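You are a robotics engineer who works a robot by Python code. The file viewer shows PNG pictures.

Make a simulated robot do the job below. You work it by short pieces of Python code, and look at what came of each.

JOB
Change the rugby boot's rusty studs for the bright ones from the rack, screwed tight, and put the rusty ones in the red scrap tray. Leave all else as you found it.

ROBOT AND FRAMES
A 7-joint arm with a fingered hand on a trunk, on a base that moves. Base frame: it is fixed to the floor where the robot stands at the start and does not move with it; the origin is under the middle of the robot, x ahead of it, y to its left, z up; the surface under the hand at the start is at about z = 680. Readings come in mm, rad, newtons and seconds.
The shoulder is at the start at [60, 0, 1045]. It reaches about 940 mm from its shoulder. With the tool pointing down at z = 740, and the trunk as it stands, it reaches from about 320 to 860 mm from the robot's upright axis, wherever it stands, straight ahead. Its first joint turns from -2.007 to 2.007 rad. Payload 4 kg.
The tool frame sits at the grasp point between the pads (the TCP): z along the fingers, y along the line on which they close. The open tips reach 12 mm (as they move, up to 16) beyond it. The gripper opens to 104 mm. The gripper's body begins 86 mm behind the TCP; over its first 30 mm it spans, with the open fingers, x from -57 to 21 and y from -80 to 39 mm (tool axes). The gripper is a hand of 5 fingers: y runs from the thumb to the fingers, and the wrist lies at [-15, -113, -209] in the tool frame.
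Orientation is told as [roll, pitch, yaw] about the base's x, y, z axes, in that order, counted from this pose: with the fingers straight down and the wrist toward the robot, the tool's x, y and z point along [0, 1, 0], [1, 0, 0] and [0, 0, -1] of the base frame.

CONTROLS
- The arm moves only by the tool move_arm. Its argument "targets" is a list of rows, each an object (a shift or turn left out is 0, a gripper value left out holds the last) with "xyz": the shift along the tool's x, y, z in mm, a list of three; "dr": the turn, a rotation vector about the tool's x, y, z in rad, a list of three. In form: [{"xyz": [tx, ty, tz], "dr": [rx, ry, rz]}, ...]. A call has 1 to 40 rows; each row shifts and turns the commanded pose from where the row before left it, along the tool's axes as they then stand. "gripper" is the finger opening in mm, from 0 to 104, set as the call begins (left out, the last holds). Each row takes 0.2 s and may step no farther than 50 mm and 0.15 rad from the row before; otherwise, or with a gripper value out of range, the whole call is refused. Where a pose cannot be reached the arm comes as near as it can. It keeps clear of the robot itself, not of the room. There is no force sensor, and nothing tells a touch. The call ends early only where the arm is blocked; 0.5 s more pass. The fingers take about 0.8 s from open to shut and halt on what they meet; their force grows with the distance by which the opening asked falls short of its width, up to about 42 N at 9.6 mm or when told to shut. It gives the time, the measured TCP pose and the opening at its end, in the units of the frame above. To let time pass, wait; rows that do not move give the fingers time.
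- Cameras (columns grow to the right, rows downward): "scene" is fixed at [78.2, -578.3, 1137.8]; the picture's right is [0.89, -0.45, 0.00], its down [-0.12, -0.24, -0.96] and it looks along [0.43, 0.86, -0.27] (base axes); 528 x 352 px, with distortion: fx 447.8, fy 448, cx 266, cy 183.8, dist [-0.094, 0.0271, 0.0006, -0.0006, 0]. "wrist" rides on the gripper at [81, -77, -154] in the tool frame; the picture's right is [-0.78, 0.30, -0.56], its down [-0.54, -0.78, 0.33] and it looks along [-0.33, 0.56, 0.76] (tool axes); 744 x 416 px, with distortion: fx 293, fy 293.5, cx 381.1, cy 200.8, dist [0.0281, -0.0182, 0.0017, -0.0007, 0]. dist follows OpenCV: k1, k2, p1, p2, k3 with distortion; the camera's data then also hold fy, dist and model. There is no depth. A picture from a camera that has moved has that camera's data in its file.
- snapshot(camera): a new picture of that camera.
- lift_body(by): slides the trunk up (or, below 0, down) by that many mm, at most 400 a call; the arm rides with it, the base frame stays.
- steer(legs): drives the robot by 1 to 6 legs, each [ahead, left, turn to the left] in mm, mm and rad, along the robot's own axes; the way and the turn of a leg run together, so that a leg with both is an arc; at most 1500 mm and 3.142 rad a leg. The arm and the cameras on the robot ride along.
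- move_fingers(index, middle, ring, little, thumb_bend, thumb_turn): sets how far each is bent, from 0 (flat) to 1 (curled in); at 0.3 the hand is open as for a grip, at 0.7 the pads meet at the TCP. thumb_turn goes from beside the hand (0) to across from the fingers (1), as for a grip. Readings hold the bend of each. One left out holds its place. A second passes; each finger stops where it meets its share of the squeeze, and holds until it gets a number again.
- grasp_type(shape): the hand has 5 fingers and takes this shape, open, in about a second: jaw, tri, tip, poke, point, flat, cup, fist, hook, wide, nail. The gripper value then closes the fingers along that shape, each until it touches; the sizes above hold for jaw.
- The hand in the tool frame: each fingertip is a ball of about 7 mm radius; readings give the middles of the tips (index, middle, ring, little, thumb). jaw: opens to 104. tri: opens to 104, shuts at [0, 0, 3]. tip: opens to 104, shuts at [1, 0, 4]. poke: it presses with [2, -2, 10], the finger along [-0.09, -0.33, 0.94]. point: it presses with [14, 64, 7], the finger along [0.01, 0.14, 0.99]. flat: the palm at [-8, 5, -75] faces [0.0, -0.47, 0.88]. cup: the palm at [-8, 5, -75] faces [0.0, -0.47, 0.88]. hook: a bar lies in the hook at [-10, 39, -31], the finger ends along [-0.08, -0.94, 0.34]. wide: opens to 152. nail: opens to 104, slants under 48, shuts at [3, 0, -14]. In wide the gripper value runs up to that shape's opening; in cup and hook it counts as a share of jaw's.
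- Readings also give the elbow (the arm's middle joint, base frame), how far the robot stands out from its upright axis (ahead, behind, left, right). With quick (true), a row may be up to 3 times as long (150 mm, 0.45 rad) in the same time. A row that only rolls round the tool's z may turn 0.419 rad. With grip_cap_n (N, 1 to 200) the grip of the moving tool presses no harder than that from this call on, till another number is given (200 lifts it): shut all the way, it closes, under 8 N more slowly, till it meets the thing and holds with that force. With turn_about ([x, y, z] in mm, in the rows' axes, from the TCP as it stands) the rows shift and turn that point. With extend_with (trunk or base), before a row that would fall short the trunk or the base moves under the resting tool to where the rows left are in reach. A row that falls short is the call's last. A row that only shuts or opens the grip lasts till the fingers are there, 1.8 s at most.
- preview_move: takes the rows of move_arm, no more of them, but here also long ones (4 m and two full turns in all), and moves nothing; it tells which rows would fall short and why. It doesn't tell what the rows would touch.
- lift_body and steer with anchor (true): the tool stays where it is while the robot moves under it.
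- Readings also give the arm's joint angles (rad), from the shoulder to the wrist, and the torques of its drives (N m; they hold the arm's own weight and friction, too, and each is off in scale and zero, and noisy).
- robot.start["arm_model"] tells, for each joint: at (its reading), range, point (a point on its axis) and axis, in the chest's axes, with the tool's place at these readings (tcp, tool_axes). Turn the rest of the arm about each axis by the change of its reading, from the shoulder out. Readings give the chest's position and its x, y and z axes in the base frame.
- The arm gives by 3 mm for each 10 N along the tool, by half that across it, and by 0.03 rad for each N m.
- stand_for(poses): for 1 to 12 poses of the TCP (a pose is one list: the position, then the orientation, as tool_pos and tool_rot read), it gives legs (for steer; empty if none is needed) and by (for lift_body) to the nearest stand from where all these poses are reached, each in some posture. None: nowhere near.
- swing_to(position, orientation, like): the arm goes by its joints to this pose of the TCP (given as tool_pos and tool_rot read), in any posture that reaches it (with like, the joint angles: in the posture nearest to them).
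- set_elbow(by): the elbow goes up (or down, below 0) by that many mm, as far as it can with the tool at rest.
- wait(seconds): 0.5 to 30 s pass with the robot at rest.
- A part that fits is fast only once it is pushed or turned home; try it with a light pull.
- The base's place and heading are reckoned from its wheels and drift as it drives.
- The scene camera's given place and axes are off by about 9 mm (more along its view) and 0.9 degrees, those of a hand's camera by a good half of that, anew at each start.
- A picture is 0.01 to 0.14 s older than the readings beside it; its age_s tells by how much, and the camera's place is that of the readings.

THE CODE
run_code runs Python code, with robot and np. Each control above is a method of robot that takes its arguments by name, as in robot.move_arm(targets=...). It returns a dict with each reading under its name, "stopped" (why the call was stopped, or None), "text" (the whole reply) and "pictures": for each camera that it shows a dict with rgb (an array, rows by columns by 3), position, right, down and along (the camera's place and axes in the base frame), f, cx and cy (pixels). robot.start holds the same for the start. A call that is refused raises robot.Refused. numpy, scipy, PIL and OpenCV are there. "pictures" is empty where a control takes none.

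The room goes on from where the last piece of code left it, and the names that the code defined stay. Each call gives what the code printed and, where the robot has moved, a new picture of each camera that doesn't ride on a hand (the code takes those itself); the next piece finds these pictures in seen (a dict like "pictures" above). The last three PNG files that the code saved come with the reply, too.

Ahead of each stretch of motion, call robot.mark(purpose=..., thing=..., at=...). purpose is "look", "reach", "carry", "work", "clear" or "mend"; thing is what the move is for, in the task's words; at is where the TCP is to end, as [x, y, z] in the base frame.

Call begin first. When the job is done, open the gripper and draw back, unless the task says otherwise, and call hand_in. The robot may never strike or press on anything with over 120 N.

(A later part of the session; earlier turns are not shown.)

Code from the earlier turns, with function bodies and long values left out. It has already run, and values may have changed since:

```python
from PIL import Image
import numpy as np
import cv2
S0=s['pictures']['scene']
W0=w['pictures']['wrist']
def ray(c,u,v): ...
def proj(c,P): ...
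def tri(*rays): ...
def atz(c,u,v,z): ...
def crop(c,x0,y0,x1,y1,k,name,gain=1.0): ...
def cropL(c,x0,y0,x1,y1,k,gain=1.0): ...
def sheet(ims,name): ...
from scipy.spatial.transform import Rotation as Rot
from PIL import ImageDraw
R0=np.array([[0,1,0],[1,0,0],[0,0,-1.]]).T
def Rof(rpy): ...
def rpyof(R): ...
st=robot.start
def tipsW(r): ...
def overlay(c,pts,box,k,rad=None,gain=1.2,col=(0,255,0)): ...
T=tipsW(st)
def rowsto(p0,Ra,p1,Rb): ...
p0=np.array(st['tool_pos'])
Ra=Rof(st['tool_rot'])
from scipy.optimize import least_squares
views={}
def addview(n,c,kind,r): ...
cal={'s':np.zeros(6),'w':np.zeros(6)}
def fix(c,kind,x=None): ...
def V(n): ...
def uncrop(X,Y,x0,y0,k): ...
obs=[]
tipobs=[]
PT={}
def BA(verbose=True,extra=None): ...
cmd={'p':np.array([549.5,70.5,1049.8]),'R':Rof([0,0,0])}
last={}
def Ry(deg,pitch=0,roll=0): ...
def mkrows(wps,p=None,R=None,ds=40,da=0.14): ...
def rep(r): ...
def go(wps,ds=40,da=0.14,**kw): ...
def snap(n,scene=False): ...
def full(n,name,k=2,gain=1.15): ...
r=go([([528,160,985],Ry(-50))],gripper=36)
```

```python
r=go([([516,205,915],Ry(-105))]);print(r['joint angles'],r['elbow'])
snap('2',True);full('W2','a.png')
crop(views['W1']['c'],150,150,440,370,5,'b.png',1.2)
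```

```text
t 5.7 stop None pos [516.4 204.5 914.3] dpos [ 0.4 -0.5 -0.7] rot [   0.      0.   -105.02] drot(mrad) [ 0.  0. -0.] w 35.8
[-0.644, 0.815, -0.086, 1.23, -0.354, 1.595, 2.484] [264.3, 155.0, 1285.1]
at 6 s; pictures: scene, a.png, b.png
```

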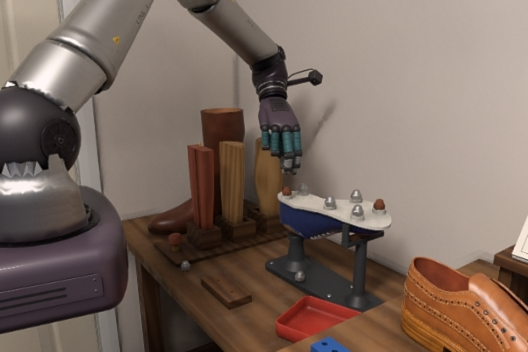

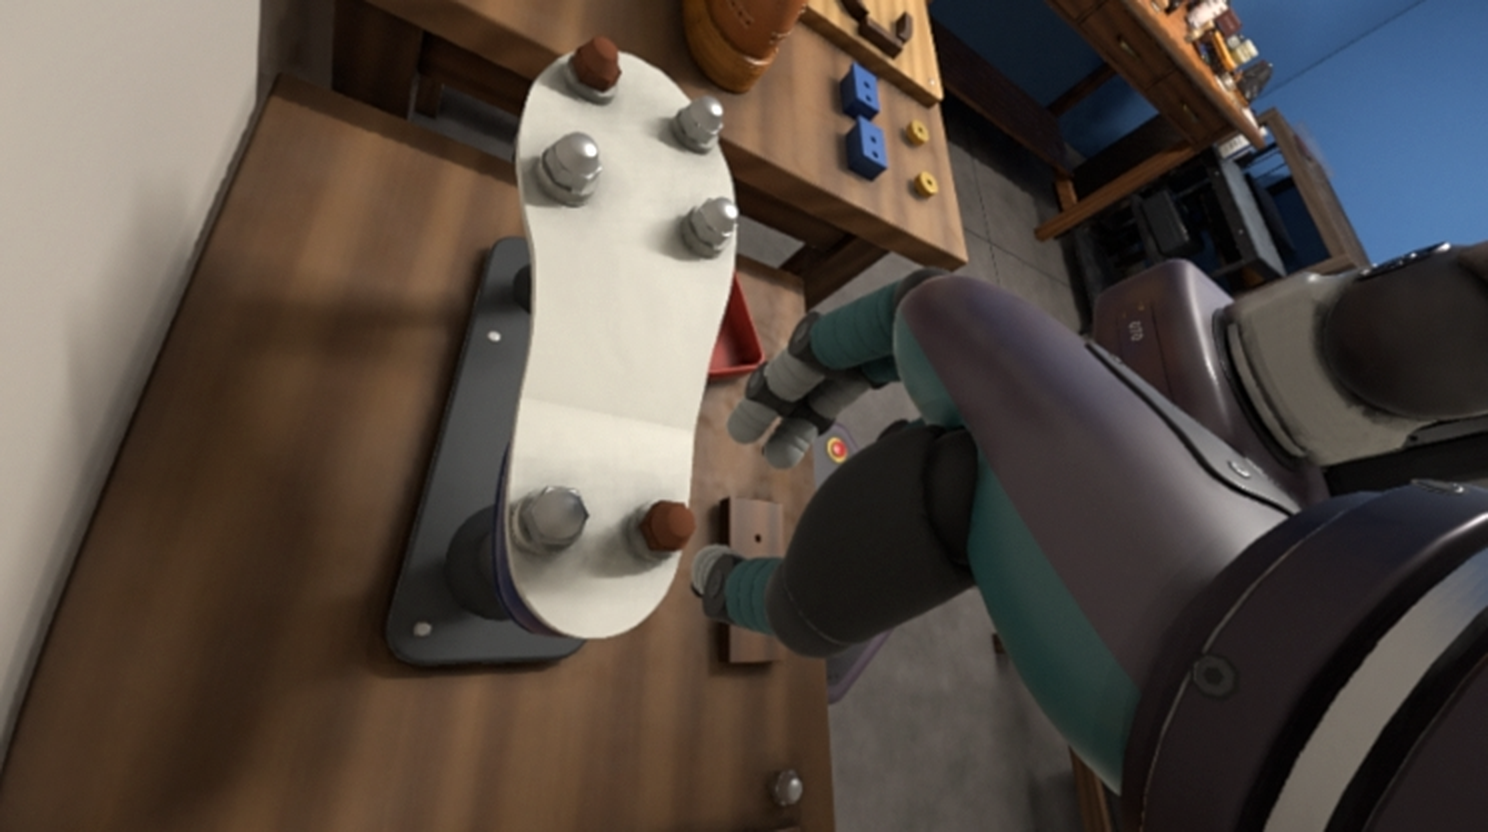

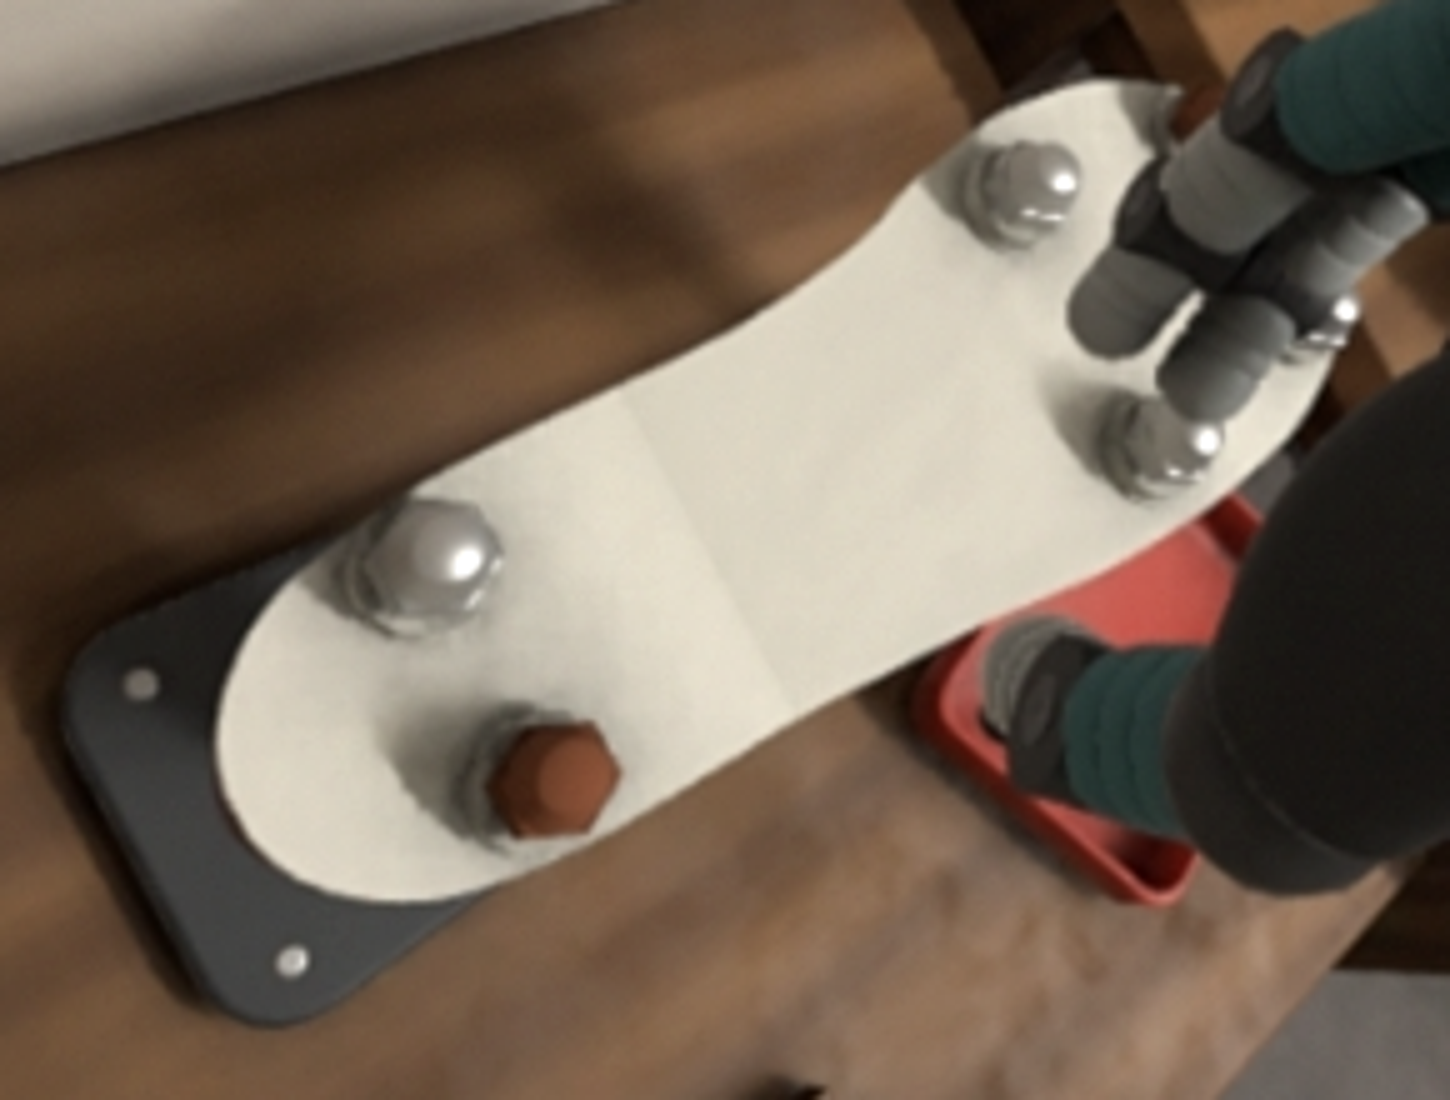

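```python
crop(views['W2']['c'],185,190,425,340,6,'a.png',1.3)
crop(views['W2']['c'],230,10,400,190,7,'b.png',1.2)
sheet([cropL(views['S1']['c'],270,85,345,150,10,1.3),cropL(views['S2']['c'],255,135,330,210,10,1.3)],'c.png')
```

```text
at 6 s; pictures: a.png, b.png, c.png
```

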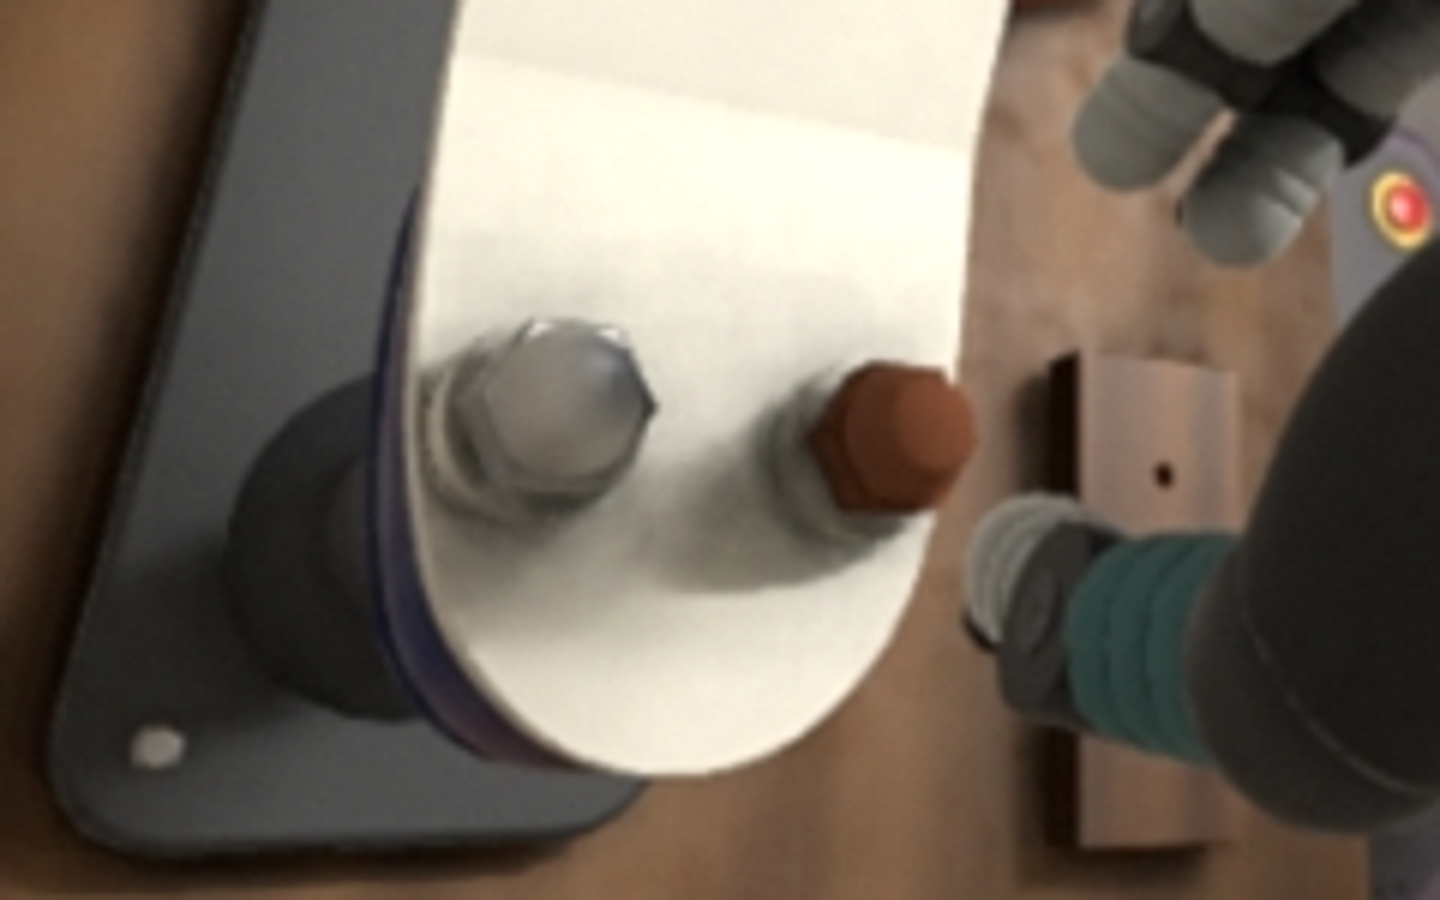

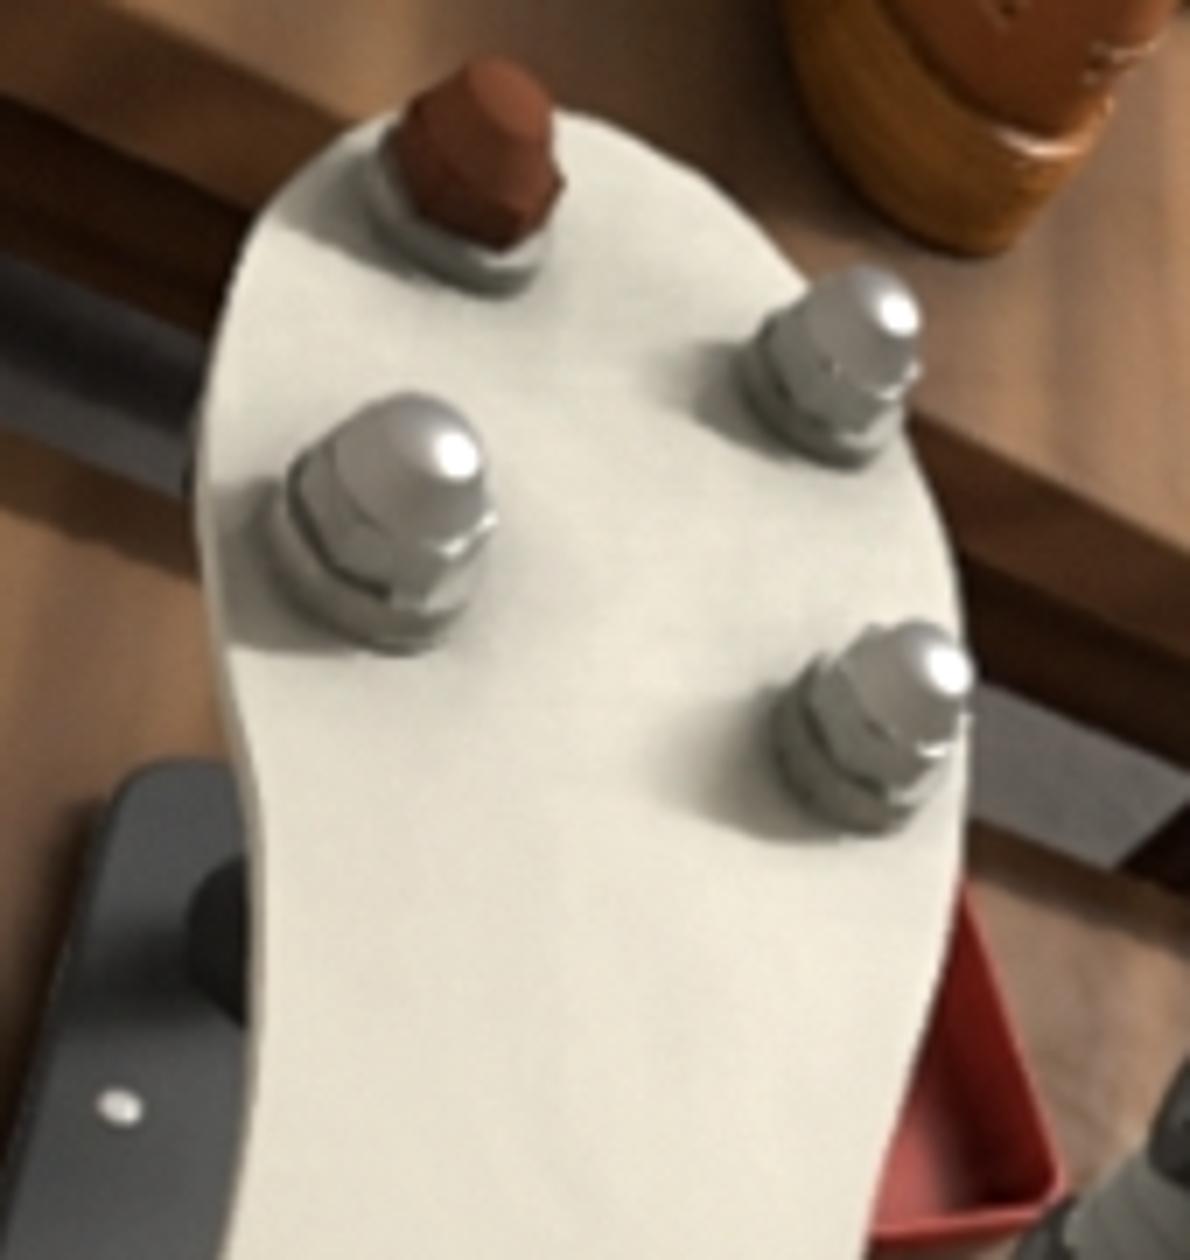

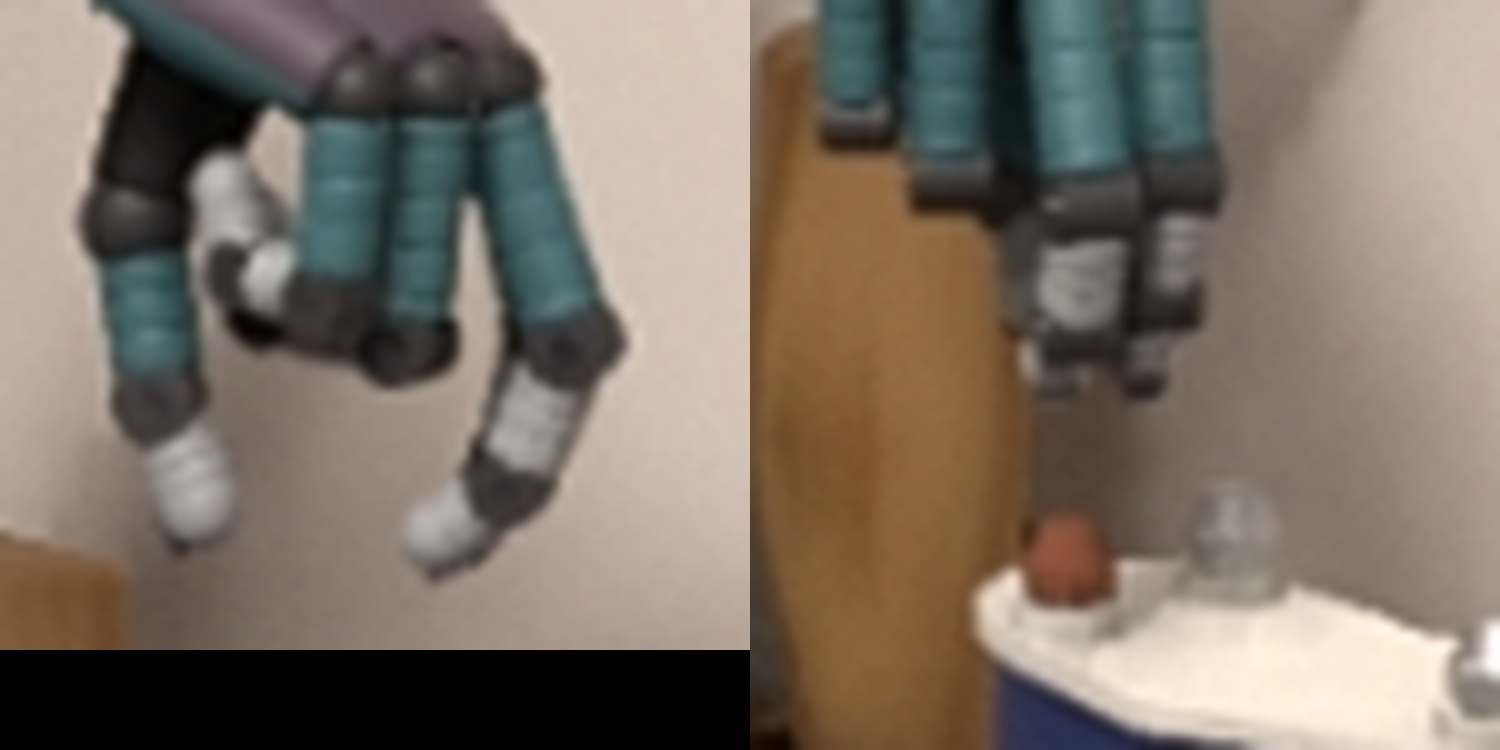

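```python
obs[:]=[o for o in obs if o[1] in('sc1','h1','lp')]
def A(v,n,X,Y,box,sg=0.5): obs.append((v,n,uncrop(X,Y,*box),sg))
c1=(150,150,5);c2=(185,190,6);c3=(230,10,7);sa=(140,210,7);f2=(0,0,2)
A('W1','sc1',292,961,c1);A('W1','sc2',141,684,c1);A('W2','sc2',158,747,c2)
A('W2','sc3',119,1106,c3);A('S0','sc3',1054,860,(0,0,3))
A('S0','h2',642,573,sa);A('W1','h2',613,801,f2);A('W2','h2',1163,473,c2)
A('S0','ll',320,393,sa);A('W2','ll',787,787,f2,0.8)
A('S0','rc',781,598,sa,.8);A('W0','rc',272,798,f2,1);A('W1','rc',628,736,f2,1);A('W2','rc',1081,355,c2,1)
tipobs+= [('W2',0,uncrop(1127,135,*c2),0.8),('W2',1,uncrop(1234,212,*c2),0.8),('S1',4,uncrop(197,507,270,85,10),0.6),('S1',1,uncrop(437,535,270,85,10),0.8)]
def rustmask(c,P,rad=16):
    u,v=proj(c,P)[0];rr=int(rad*c['f']/((P-c['position'])@c['along'])*1.5)+3
    x0,y0=max(0,int(u)-rr),max(0,int(v)-rr)
    a=c['rgb'][y0:y0+2*rr,x0:x0+2*rr].astype(np.float32);k=6
    a=cv2.resize(a,None,fx=k,fy=k,interpolation=cv2.INTER_CUBIC)
    m=((a[...,0]-a[...,1])/(a[...,0]+a[...,1]+20)>0.17).astype(np.uint8)
    return a,m,x0,y0,k
ims=[]
for vn,n in [('W0','rh'),('W1','rh'),('W2','rh'),('W0','rt'),('W2','rt')]:
    a,m,x0,y0,k=rustmask(V(vn),PT[n]);a=np.clip(a*1.3,0,255).astype(np.uint8).copy()
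    cv2.drawContours(a,cv2.findContours(m,cv2.RETR_EXTERNAL,cv2.CHAIN_APPROX_NONE)[0],-1,(0,255,0),1);ims.append(Image.fromarray(a))
sheet(ims,'a.png')
PT0=dict(PT)
BA()
```

```text
h1 [361.31 211.73 694.  ] [2.03 1.98 3.39]
h2 [368.46 155.85 693.9 ] [2.03 1.61 3.05]
ll [325.28 316.27 688.54] [2.62 2.68 3.48]
lp [507.38 134.09 703.16] [1.36 1.14 3.11]
rc [396.56 130.35 691.99] [1.92 1.52 3.22]
sc1 [497.12 234.47 692.17] [1.3  1.09 3.23]
sc2 [573.78 243.67 696.75] [0.75 0.72 6.61]
sc3 [585.32  65.12 692.63] [1.   1.13 2.86]
s [-6.4   3.42 17.16] [-0.48  0.19  0.5 ] w [ 3.95  1.43 -1.18] [-0.79  0.51  0.35] [1.41 1.65 1.64] cost 22.20791506931154
  tip W0 0 [1.09 1.88]
  tip W0 2 [1.07 1.78]
  tip W2 0 [-1.85 -1.07]
  tip W2 1 [-2.5  -2.29]
at 6 s; pictures: a.png
```

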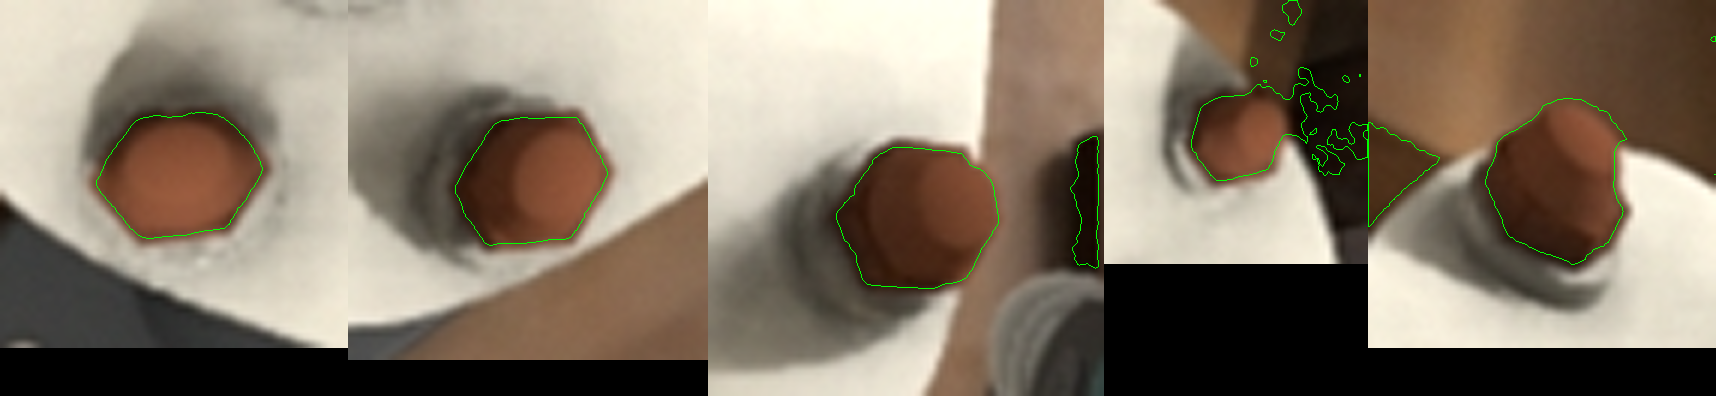

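```python
from scipy.spatial import ConvexHull
from scipy import ndimage as ndi
def contour(vn,P,step=6):
    c=V(vn);a,m,x0,y0,k=rustmask(c,P)
    n,lab=cv2.connectedComponents(cv2.erode(m,np.ones((7,7),np.uint8)));u,v=proj(c,P)[0]
    L=lab[int((v-y0+.5)*k),int((u-x0+.5)*k)];core=(lab==L)
    d=a[...,0]-a[...,1];d=cv2.GaussianBlur(d,(0,0),1.5)
    near=ndi.binary_dilation(core,iterations=16)
    mx=ndi.maximum_filter(np.where(ndi.binary_erosion(core,iterations=3),d,0),size=41)
    mm=(((d-6)>0.5*(mx-6))&near&(mx>0)|core).astype(np.uint8)
    cs=max(cv2.findContours(mm,cv2.RETR_EXTERNAL,cv2.CHAIN_APPROX_NONE)[0],key=len)[:,0][::step]
    cen=cs.mean(0);out=[]
    for q in cs:
        o=(q+(q-cen)/np.linalg.norm(q-cen)*12).astype(int)
        if 0<=o[0]<a.shape[1] and 0<=o[1]<a.shape[0]:
            px=a[o[1],o[0]]
            if px[2]>0.72*px[0]: out.append(uncrop(q[0],q[1],x0,y0,k))
    return np.array(out)
def studpts(P,ph,sh,tilt=(0,0)):
    Rh,hh,r1,r2,hc,ht=sh
    a=ph+np.arange(6)*np.pi/3;b=np.arange(24)*np.pi/12
    ring=lambda r,z,a:np.c_[r*np.cos(a),r*np.sin(a),np.full(len(a),z)]
    H=np.vstack([ring(Rh,0,a),ring(Rh,hh,a)])
    C=np.vstack([ring(r1,hh,b),ring(r2,hh+hc,b),ring(r2*.7,hh+hc+ht*.65,b),ring(r2*.3,hh+hc+ht*.95,b)])
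    Rt=Rot.from_rotvec([tilt[0],tilt[1],0]).as_matrix()
    return [H@Rt.T+P,C@Rt.T+P]
def sdist(c,parts,uv):
    ds=[]
    for p in parts:
        E=ConvexHull(proj(c,p)).equations;ds.append((uv@E[:,:2].T+E[:,2]).max(1))
    return np.min(ds,0)
def drawstud(vn,items,cen,half,k,gain=1.3,pts=None):
    c=V(vn);u,v=proj(c,cen)[0];h,w_=c['rgb'].shape[:2]
    x0=int(np.clip(u-half,0,w_-2*half));y0=int(np.clip(v-half,0,h-2*half))
    im=cropL(c,x0,y0,x0+2*half,y0+2*half,k,gain);d=ImageDraw.Draw(im)
    for p in items:
        q=proj(c,p);q=(q[ConvexHull(q).vertices]+.5-[x0,y0])*k;d.line([tuple(t) for t in np.vstack([q,q[:1]])],fill=(0,255,0))
    if pts is not None:
        for t in (pts+.5-[x0,y0])*k:d.ellipse([t[0]-1,t[1]-1,t[0]+1,t[1]+1],fill=(0,0,255))
    return im
sil=[(vn,n,contour(vn,PT0[n])) for vn,n in [('W0','rh'),('W1','rh'),('W2','rh'),('W0','rt'),('W2','rt'),('S0','rh'),('S0','rt')]]
print([len(s_[2]) for s_ in sil])
ST={'rh':np.array([517,205,856,0.3,0,0.]),'rt':np.array([595,12,871,0.3,0,0.])};SH=np.array([11.5,5,9.5,6,9,3.])
dv={}
def BA2(tipw=2.0,fixshape=False):
    global SH
    names=sorted({o[1] for o in obs if sum(q[1]==o[1] for q in obs)>1});sn=sorted({s_[1] for s_ in sil})
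    wv=sorted({o[0] for o in obs+sil if o[0][0]=='W'})
    for n in names:
        if n not in PT: PT[n]=tri(*[ray(V(o[0]),*o[2]) for o in obs if o[1]==n])[0]
    i1=12+3*len(names);i2=i1+6*len(sn);i3=i2+6;SH0=SH.copy()
    used={o[0] for o in obs+sil+tipobs}
    def res(x,show=False):
        base={k:fix(v['c'],v['kind'],x[:6] if v['kind']=='s' else x[6:12]) for k,v in views.items() if k in used};cs=dict(base)
        r=[x[:3]/6,x[3:6]/0.011,x[6:9]/3.5,x[9:12]/0.007]
        for i,k in enumerate(wv):
            d=x[i3+6*i:i3+6*i+6];cs[k]=fix(base[k],'w',d);r+=[d[:3]/0.4,d[3:]/0.0015]
        P={n:x[12+3*i:15+3*i] for i,n in enumerate(names)};S={n:x[i1+6*i:i1+6*i+6] for i,n in enumerate(sn)};sh=x[i2:i3]
        r.append((sh-SH0)/(0.05 if fixshape else 2))
        for n in sn:r.append(S[n][4:]/0.08)
        for vn,n,uv,sg in obs:
            if n in P:
                e=proj(cs[vn],P[n])[0]-uv;r.append(e/sg)
                if show and np.linalg.norm(e)>2*sg:print('  res',vn,n,e)
        for vn,i,uv,sg in tipobs:
            v=views[vn];e=proj(base[vn],v['p']+v['R']@v['tips'][i])[0]-uv;r.append(e/sg/(tipw if vn[0]=='W' else 1))
        for vn,n,uv in sil:
            if len(uv):
                e=sdist(cs[vn],studpts(S[n][:3],S[n][3],sh,S[n][4:]),uv);r.append(e/0.8)
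                if show:print('  sil',vn,n,round(e.mean(),2),round(e.std(),2))
        return np.concatenate(r)
    x0=np.concatenate([cal['s'],cal['w']]+[PT[n] for n in names]+[ST[n] for n in sn]+[SH]+[dv.get(k,np.zeros(6)) for k in wv])
    so=least_squares(res,x0,loss='soft_l1',x_scale='jac',max_nfev=25);x=so.x
    cal['s']=x[:6];cal['w']=x[6:12];SH=x[i2:i3]
    C=np.sqrt(np.diag(np.linalg.pinv(so.jac.T@so.jac)))
    for i,n in enumerate(names):PT[n]=x[12+3*i:15+3*i];print(n,PT[n],C[12+3*i:15+3*i])
    for i,n in enumerate(sn):ST[n]=x[i1+6*i:i1+6*i+6];print(n,ST[n][:3],np.degrees(ST[n][3:]),C[i1+6*i:i1+6*i+3],np.degrees(C[i1+6*i+3:i1+6*i+6]))
    for i,k in enumerate(wv):dv[k]=x[i3+6*i:i3+6*i+6]
    print('shape',SH,'s',x[:3],np.degrees(x[3:6]),'w',x[6:9],np.degrees(x[9:12]),C[6:9],'cost',so.cost);res(x,True)
def V(n):
    c=fix(views[n]['c'],views[n]['kind'])
    return fix(c,'w',dv[n]) if n in dv else c
# starting phase for each hexagon
for n in ST:
    best=[]
    for ph in np.radians(np.arange(0,60,10)):
        cost=0
        for vn,m,uv in sil:
            if m==n and vn[0]=='W':
                so=least_squares(lambda t:sdist(V(vn),studpts(ST[n][:3],ph,SH),uv+t),[0.1,0.1]);cost+=so.cost
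        best.append((cost,ph))
    ST[n][3]=min(best)[1]
import time;t=time.time();BA2();print(time.time()-t)
def showsil(lst,name):
    sheet([drawstud(vn,studpts(ST[n][:3],ST[n][3],SH,ST[n][4:]),ST[n][:3]+[0,0,5],22 if vn[0]=='W' else 11,9 if vn[0]=='W' else 18,pts=uv) for vn,n,uv in lst],name)
showsil([s_ for s_ in sil if s_[1]=='rh'],'a.png');showsil([s_ for s_ in sil if s_[1]=='rt'],'b.png')
```

```text
[60, 59, 45, 27, 37, 12, 31]
h1 [361.32 209.06 694.72] [1.86 1.66 2.63]
h2 [368.29 153.83 694.47] [1.77 1.54 2.51]
ll [324.84 313.48 689.33] [2.32 2.42 2.86]
lp [507.82 132.94 703.51] [1.41 1.23 2.62]
rc [396.99 128.39 692.53] [1.72 1.5  2.74]
sc1 [496.51 233.67 692.14] [1.33 1.18 2.81]
sc2 [573.04 243.62 690.56] [1.11 1.12 6.23]
sc3 [587.06  65.14 692.5 ] [1.11 1.16 2.54]
rh [517.56 205.94 856.82] [7.56 0.76 0.44] [0.81 0.75 1.3 ] [1.2  2.1  2.07]
rt [594.68  11.62 872.08] [ 3.03 -3.19  2.31] [0.97 0.93 1.21] [3.39 2.88 2.58]
shape [9.71 6.67 8.48 6.09 7.55 2.34] s [-6.39  2.69 17.93] [-0.55  0.2   0.38] w [ 3.69  3.3  -2.68] [-0.29  0.51 -0.07] [1.03 0.99 1.28] cost 34.54778001264023
  sil W0 rh 0.0 0.29
  sil W1 rh -0.05 0.22
  sil W2 rh 0.05 0.26
  sil W0 rt -0.25 0.25
  sil W2 rt 0.19 0.35
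  sil S0 rh -0.17 0.21
  sil S0 rt -0.18 0.26
14.032782077789307
at 6 s; pictures: a.png, b.png
```

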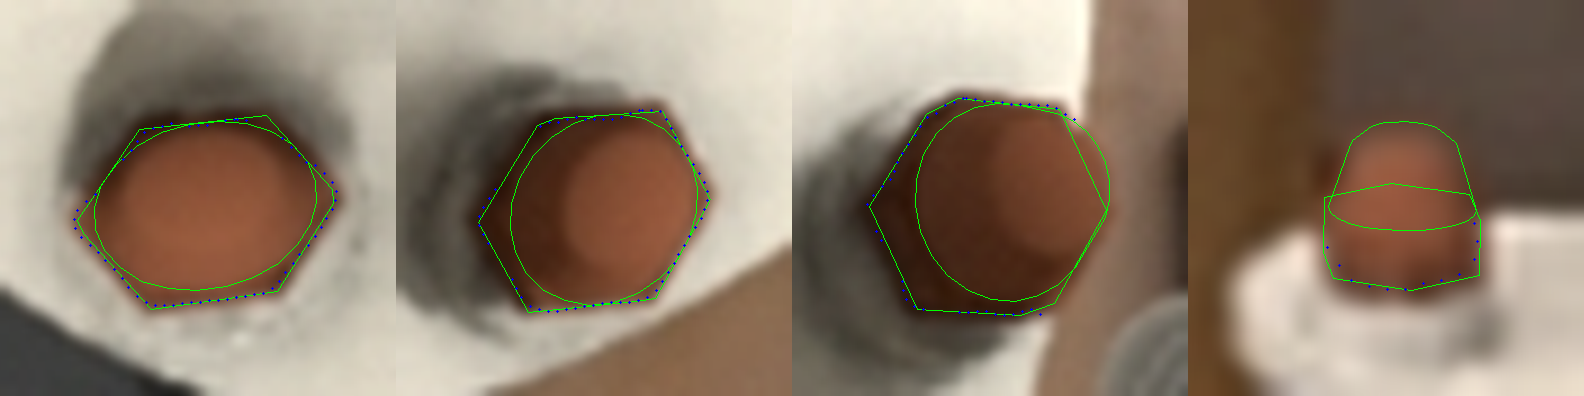

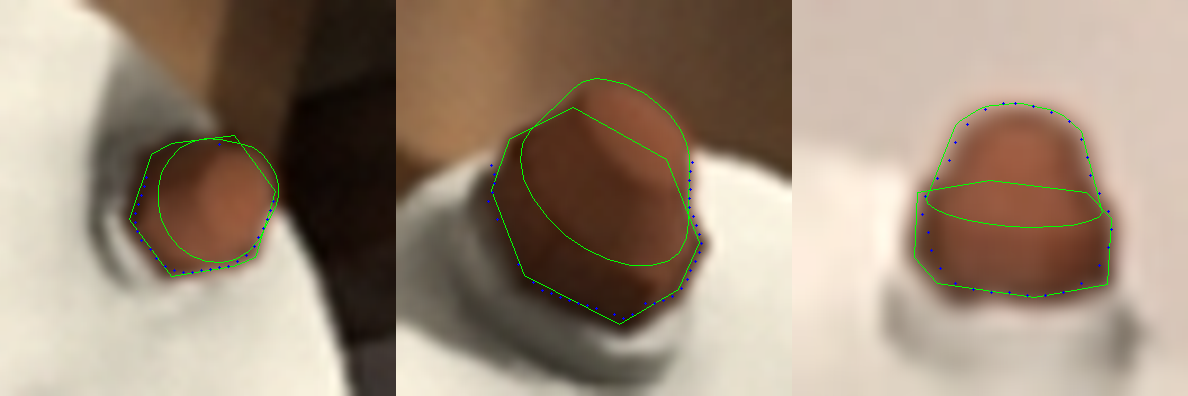

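```python
c0=(80,180,5)
def T3(*a): return tri(*[ray(V(vn),*uncrop(X,Y,*b)) for vn,X,Y,b in a])
print('crease near',T3(('W0',500,530,c0),('W1',795,712,c1),('W2',972,152,c2)))
print('crease far',T3(('W0',678,207,c0),('W1',618,392,c1),('W2',452,50,c2)))
sb=(260,170,9)
print('bh',T3(('W0',404,160,c0),('W1',432,562,c1),('W2',560,405,c2),('S0',388,175,sb)))
print('b3',T3(('W0',1010,625,c0),('W1',1168,445,c1),('W2',888,715,c3),('S0',632,283,sb)))
print('b4',T3(('W0',1114,332,c0),('W1',1028,190,c1),('W2',392,500,c3),('S0',866,225,sb)))
print('b5',T3(('W0',1270,672,c0),('W2',843,350,c3),('S0',880,368,sb)))
# sole outline from the first wrist picture, laid at trial heights, drawn into the scene picture
a=W0['rgb'].astype(int);m=((a.min(2)>120)&(a[...,0]-a[...,2]<45)).astype(np.uint8)
n,lab=cv2.connectedComponents(m);cs=max(cv2.findContours((lab==lab[262,220]).astype(np.uint8),cv2.RETR_EXTERNAL,cv2.CHAIN_APPROX_NONE)[0],key=len)[:,0][::5]
im=cropL(S0,270,175,400,240,11,1.1);d=ImageDraw.Draw(im)
for z,col in [(851,(255,0,0)),(866,(0,160,0))]:
    P=np.array([atz(V('W0'),u,v,z) for u,v in cs])
    for t in (proj(V('S0'),P)+.5-[270,175])*11:d.ellipse([t[0]-2,t[1]-2,t[0]+2,t[1]+2],fill=col)
im.save('a.png')
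print(np.array([atz(V('W0'),u,v,860) for u,v in cs[::4]])[:,:2].round(0).tolist())
```

```text
crease near (array([508.32, 158.19, 849.8 ]), [0.7267029467433817, 0.40730447850381113, 0.6336075274454362])
crease far (array([581.  , 166.52, 846.07]), [0.31819281691770784, 0.12653618229261188, 0.35036600253090855])
bh (array([560.3 , 211.15, 858.55]), [0.08259563165769708, 0.5783091594707334, 0.5508316000345127, 0.18223927319429475])
b3 (array([526.51,  66.63, 878.02]), [0.9403753231422649, 1.1381219815988592, 0.6694768894630316, 1.4813955676383368])
b4 (array([592.07,  74.84, 878.25]), [0.640188099921948, 1.162853064182405, 0.4124221669028864, 1.0402507461698745])
b5 (array([541.31,   5.81, 876.72]), [1.0649462304063846, 0.5333413537044955, 1.0874799410116816])
[[559.0, 234.0], [546.0, 242.0], [527.0, 244.0], [513.0, 233.0], [505.0, 215.0], [504.0, 198.0], [504.0, 181.0], [505.0, 164.0], [506.0, 146.0], [507.0, 126.0], [506.0, 106.0], [506.0, 84.0], [508.0, 62.0], [511.0, 40.0], [517.0, 17.0], [528.0, -5.0], [536.0, -1.0], [530.0, 7.0], [548.0, 20.0], [562.0, 6.0], [554.0, -15.0], [574.0, -32.0], [595.0, -18.0], [590.0, -1.0], [591.0, 23.0], [617.0, 29.0], [616.0, 59.0], [603.0, 59.0], [599.0, 69.0], [593.0, 59.0], [589.0, 80.0], [590.0, 87.0], [598.0, 101.0], [589.0, 121.0], [582.0, 141.0], [578.0, 162.0], [576.0, 182.0], [572.0, 200.0], [560.0, 198.0], [549.0, 204.0], [545.0, 211.0], [554.0, 222.0], [559.0, 234.0]]
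at 6 s; pictures: a.png
```

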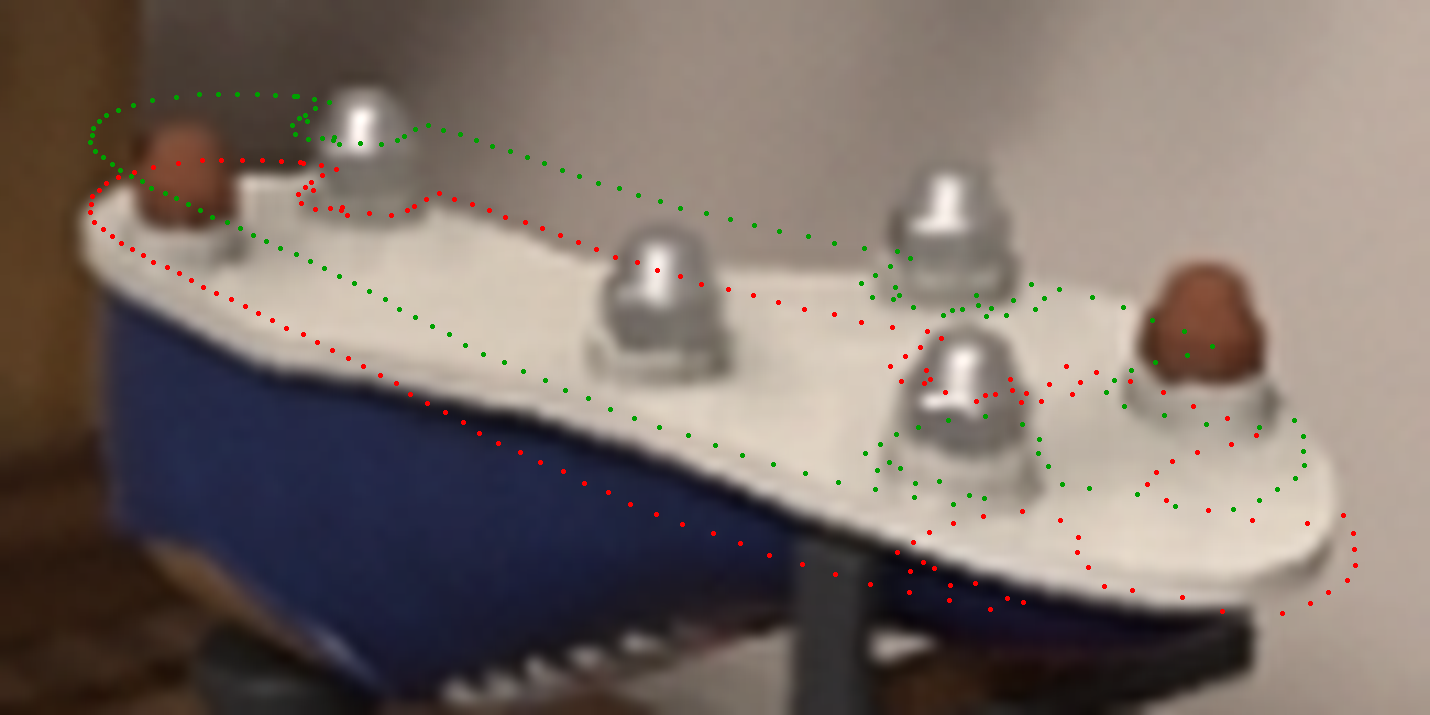

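```python
H=np.array([517.5,206,866.5])
robot.mark(purpose='reach',thing='rusty stud at the heel',at=list(H))
r=go([(H+[0,0,22],Ry(-142.4)),(H,Ry(-142.4),12)],gripper=29);print(r['fingertips'],r['joint angles'])
snap('3',True)
def grip(g,**kw):
    r=robot.move_arm(targets=[{'xyz':[0,0,0]}],gripper=g,**kw);rep(r);print(' tips',r['fingertips'][0],r['fingertips'][1],r['fingertips'][4],'tq',r['joint torques']);return r
def near(n,P,name,half=60,k=7):
    ims=[drawstud('W'+n,[],P,half,k)]
    if 'S'+n in views: ims.append(drawstud('S'+n,[],P,30,int(half*k/30)))
    sheet(ims,name)
near('3',H,'a.png')
print(tipsW(r)[[0,1,4]]-H)
```

```text
t 7.8 stop None pos [517.8 205.1 865.8] dpos [ 0.3 -0.9 -0.7] rot [   0.11    0.   -142.21] drot(mrad) [-2. -1.  3.] w 26.6
[[8.6, 20.6, 3.9], [-8.8, 21.0, 4.2], [-25.2, -7.3, -54.3], [-37.0, -7.9, -61.4], [-0.3, -22.3, 3.0]] [-0.545, 1.005, -0.115, 1.035, -0.028, 1.737, 2.941]
[[-10.7  -20.33  -4.58]
 [-21.68  -6.82  -4.92]
 [ 17.74  13.    -3.7 ]]
at 8 s; pictures: scene, a.png
```

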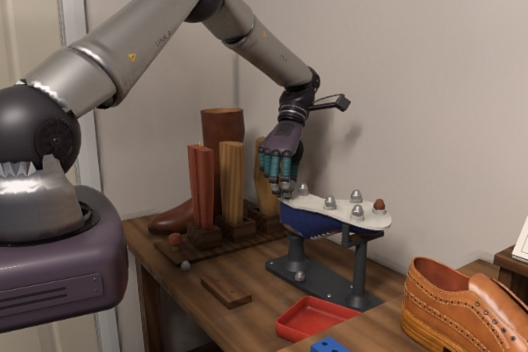

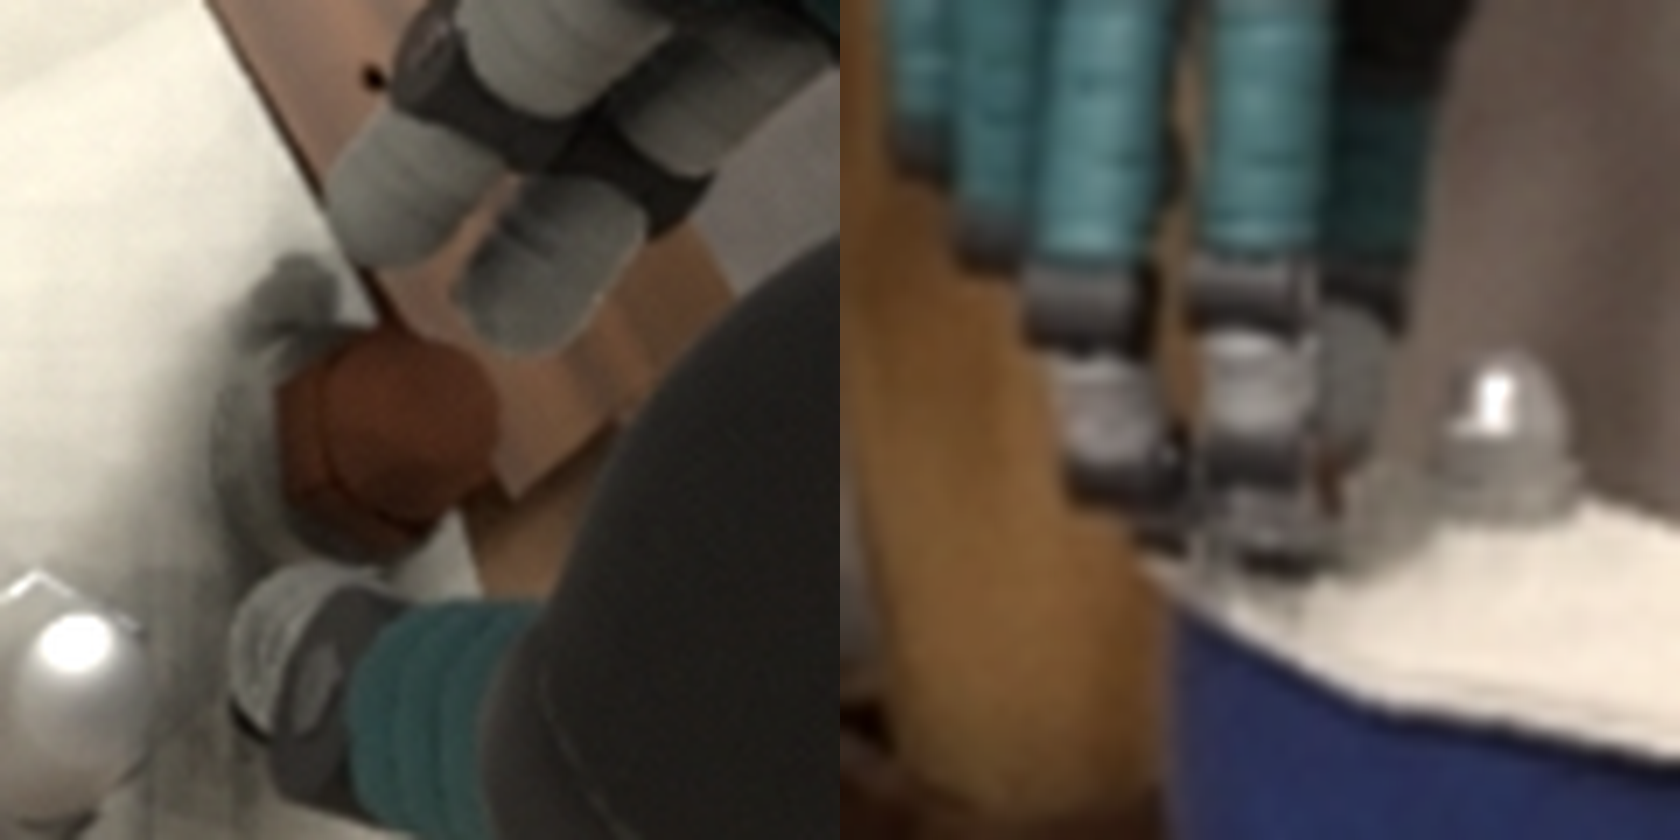

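```python
def balls(vn,idx=(0,1,4),r=7):
    v=views[vn];sp=np.random.RandomState(0).randn(300,3);sp/=np.linalg.norm(sp,axis=1)[:,None]
    return [v['p']+v['R']@v['tips'][i]+r*sp for i in idx]
def sp_(n): return studpts(ST[n][:3],ST[n][3],SH,ST[n][4:])
i1=drawstud('W3',sp_('rh')+balls('W3'),H,55,7)
r=grip(0)
snap('4')
sheet([i1,drawstud('W4',sp_('rh')+balls('W4'),H,55,7)],'a.png')
print(tipsW(r)[[0,1,4]]-H)
```

```text
t 9.2 stop None pos [519.8 204.9 864.5] dpos [ 2.3 -1.1 -2. ] rot [   0.17   -0.29 -142.32] drot(mrad) [-5.  2.  1.] w 8.0
 tips [8.2, 9.6, 3.6] [-10.0, 14.0, 5.1] [-2.0, -10.4, 1.7] tq [-0.05, -20.5, 1.3, -5.65, 0.31, 1.31, 0.13]
[[ -0.29 -13.48  -5.53]
 [-14.9   -1.77  -7.06]
 [  9.31   6.83  -3.76]]
at 10 s; pictures: scene, a.png
```

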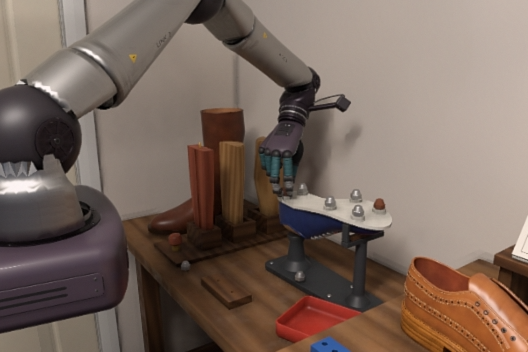

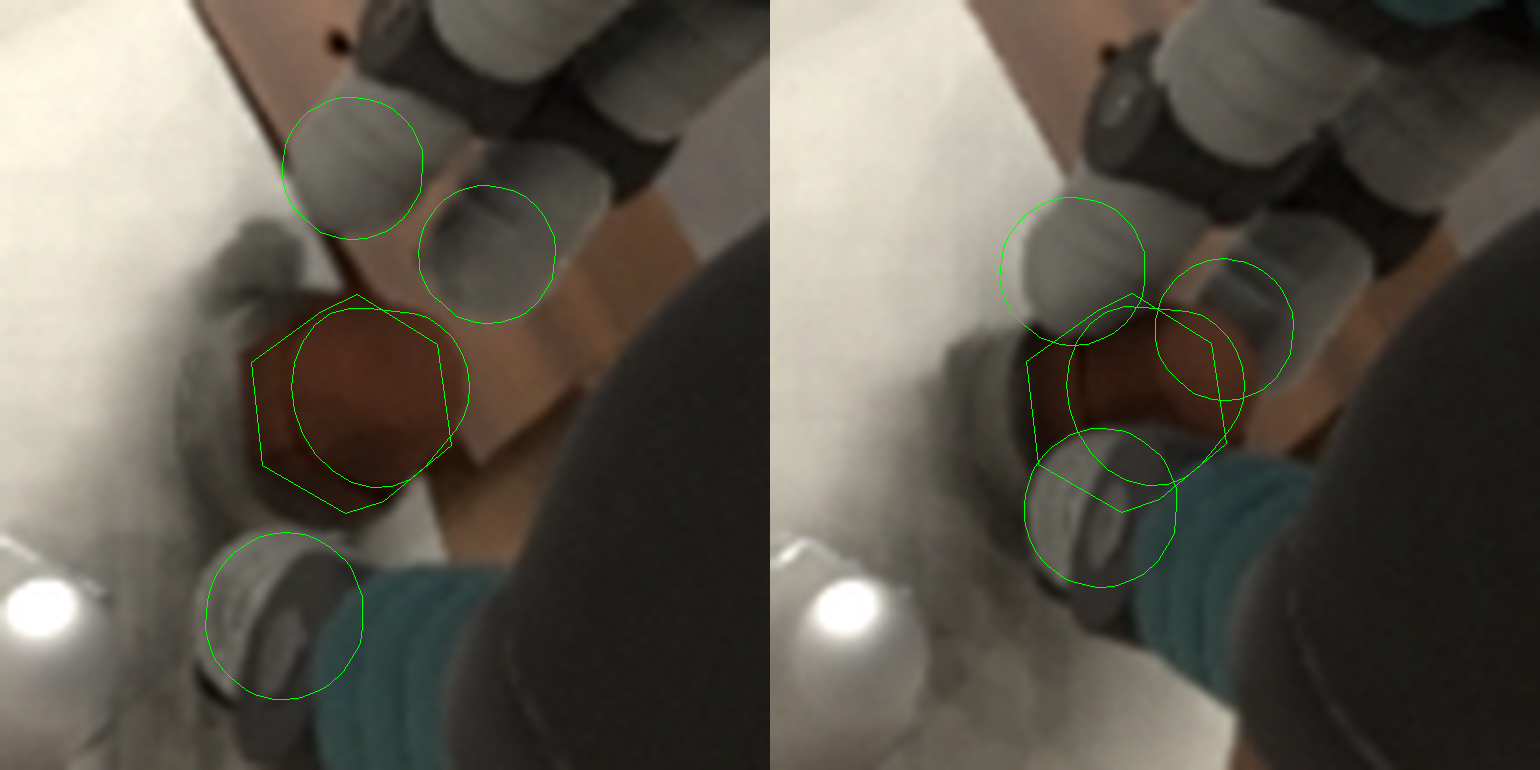

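```python
robot.mark(purpose='work',thing='unscrew the rusty stud at the heel',at=list(H))
r=go([(H,Ry(-42))],gripper=0);print(r['fingertips'],r['joint torques'],r['joint angles'])
snap('5',True)
print(tipsW(r)[[0,1,4]]-H)
sheet([drawstud('W5',sp_('rh'),H,65,7),drawstud('S5',[],H,30,14)],'a.png')
```

```text
t 13.7 stop None pos [518.7 205.5 867.4] dpos [ 1.2 -0.5  0.9] rot [ -0.23  -0.11 -42.17] drot(mrad) [-4.  1. -3.] w 0.0
[[7.3, 10.0, 3.6], [-11.4, -10.2, -5.1], [-24.7, -4.9, -63.6], [-36.8, -6.5, -69.2], [15.0, 7.6, -2.4]] [-0.66, -13.47, 3.86, -3.38, 0.61, -0.15, -0.08] [-0.653, 0.632, -0.017, 1.73, -0.883, 0.859, 1.998]
[[ 13.51  -1.82  -2.71]
 [-14.01  -2.08   6.03]
 [ 16.91   5.53   3.26]]
at 14 s; pictures: scene, a.png
```

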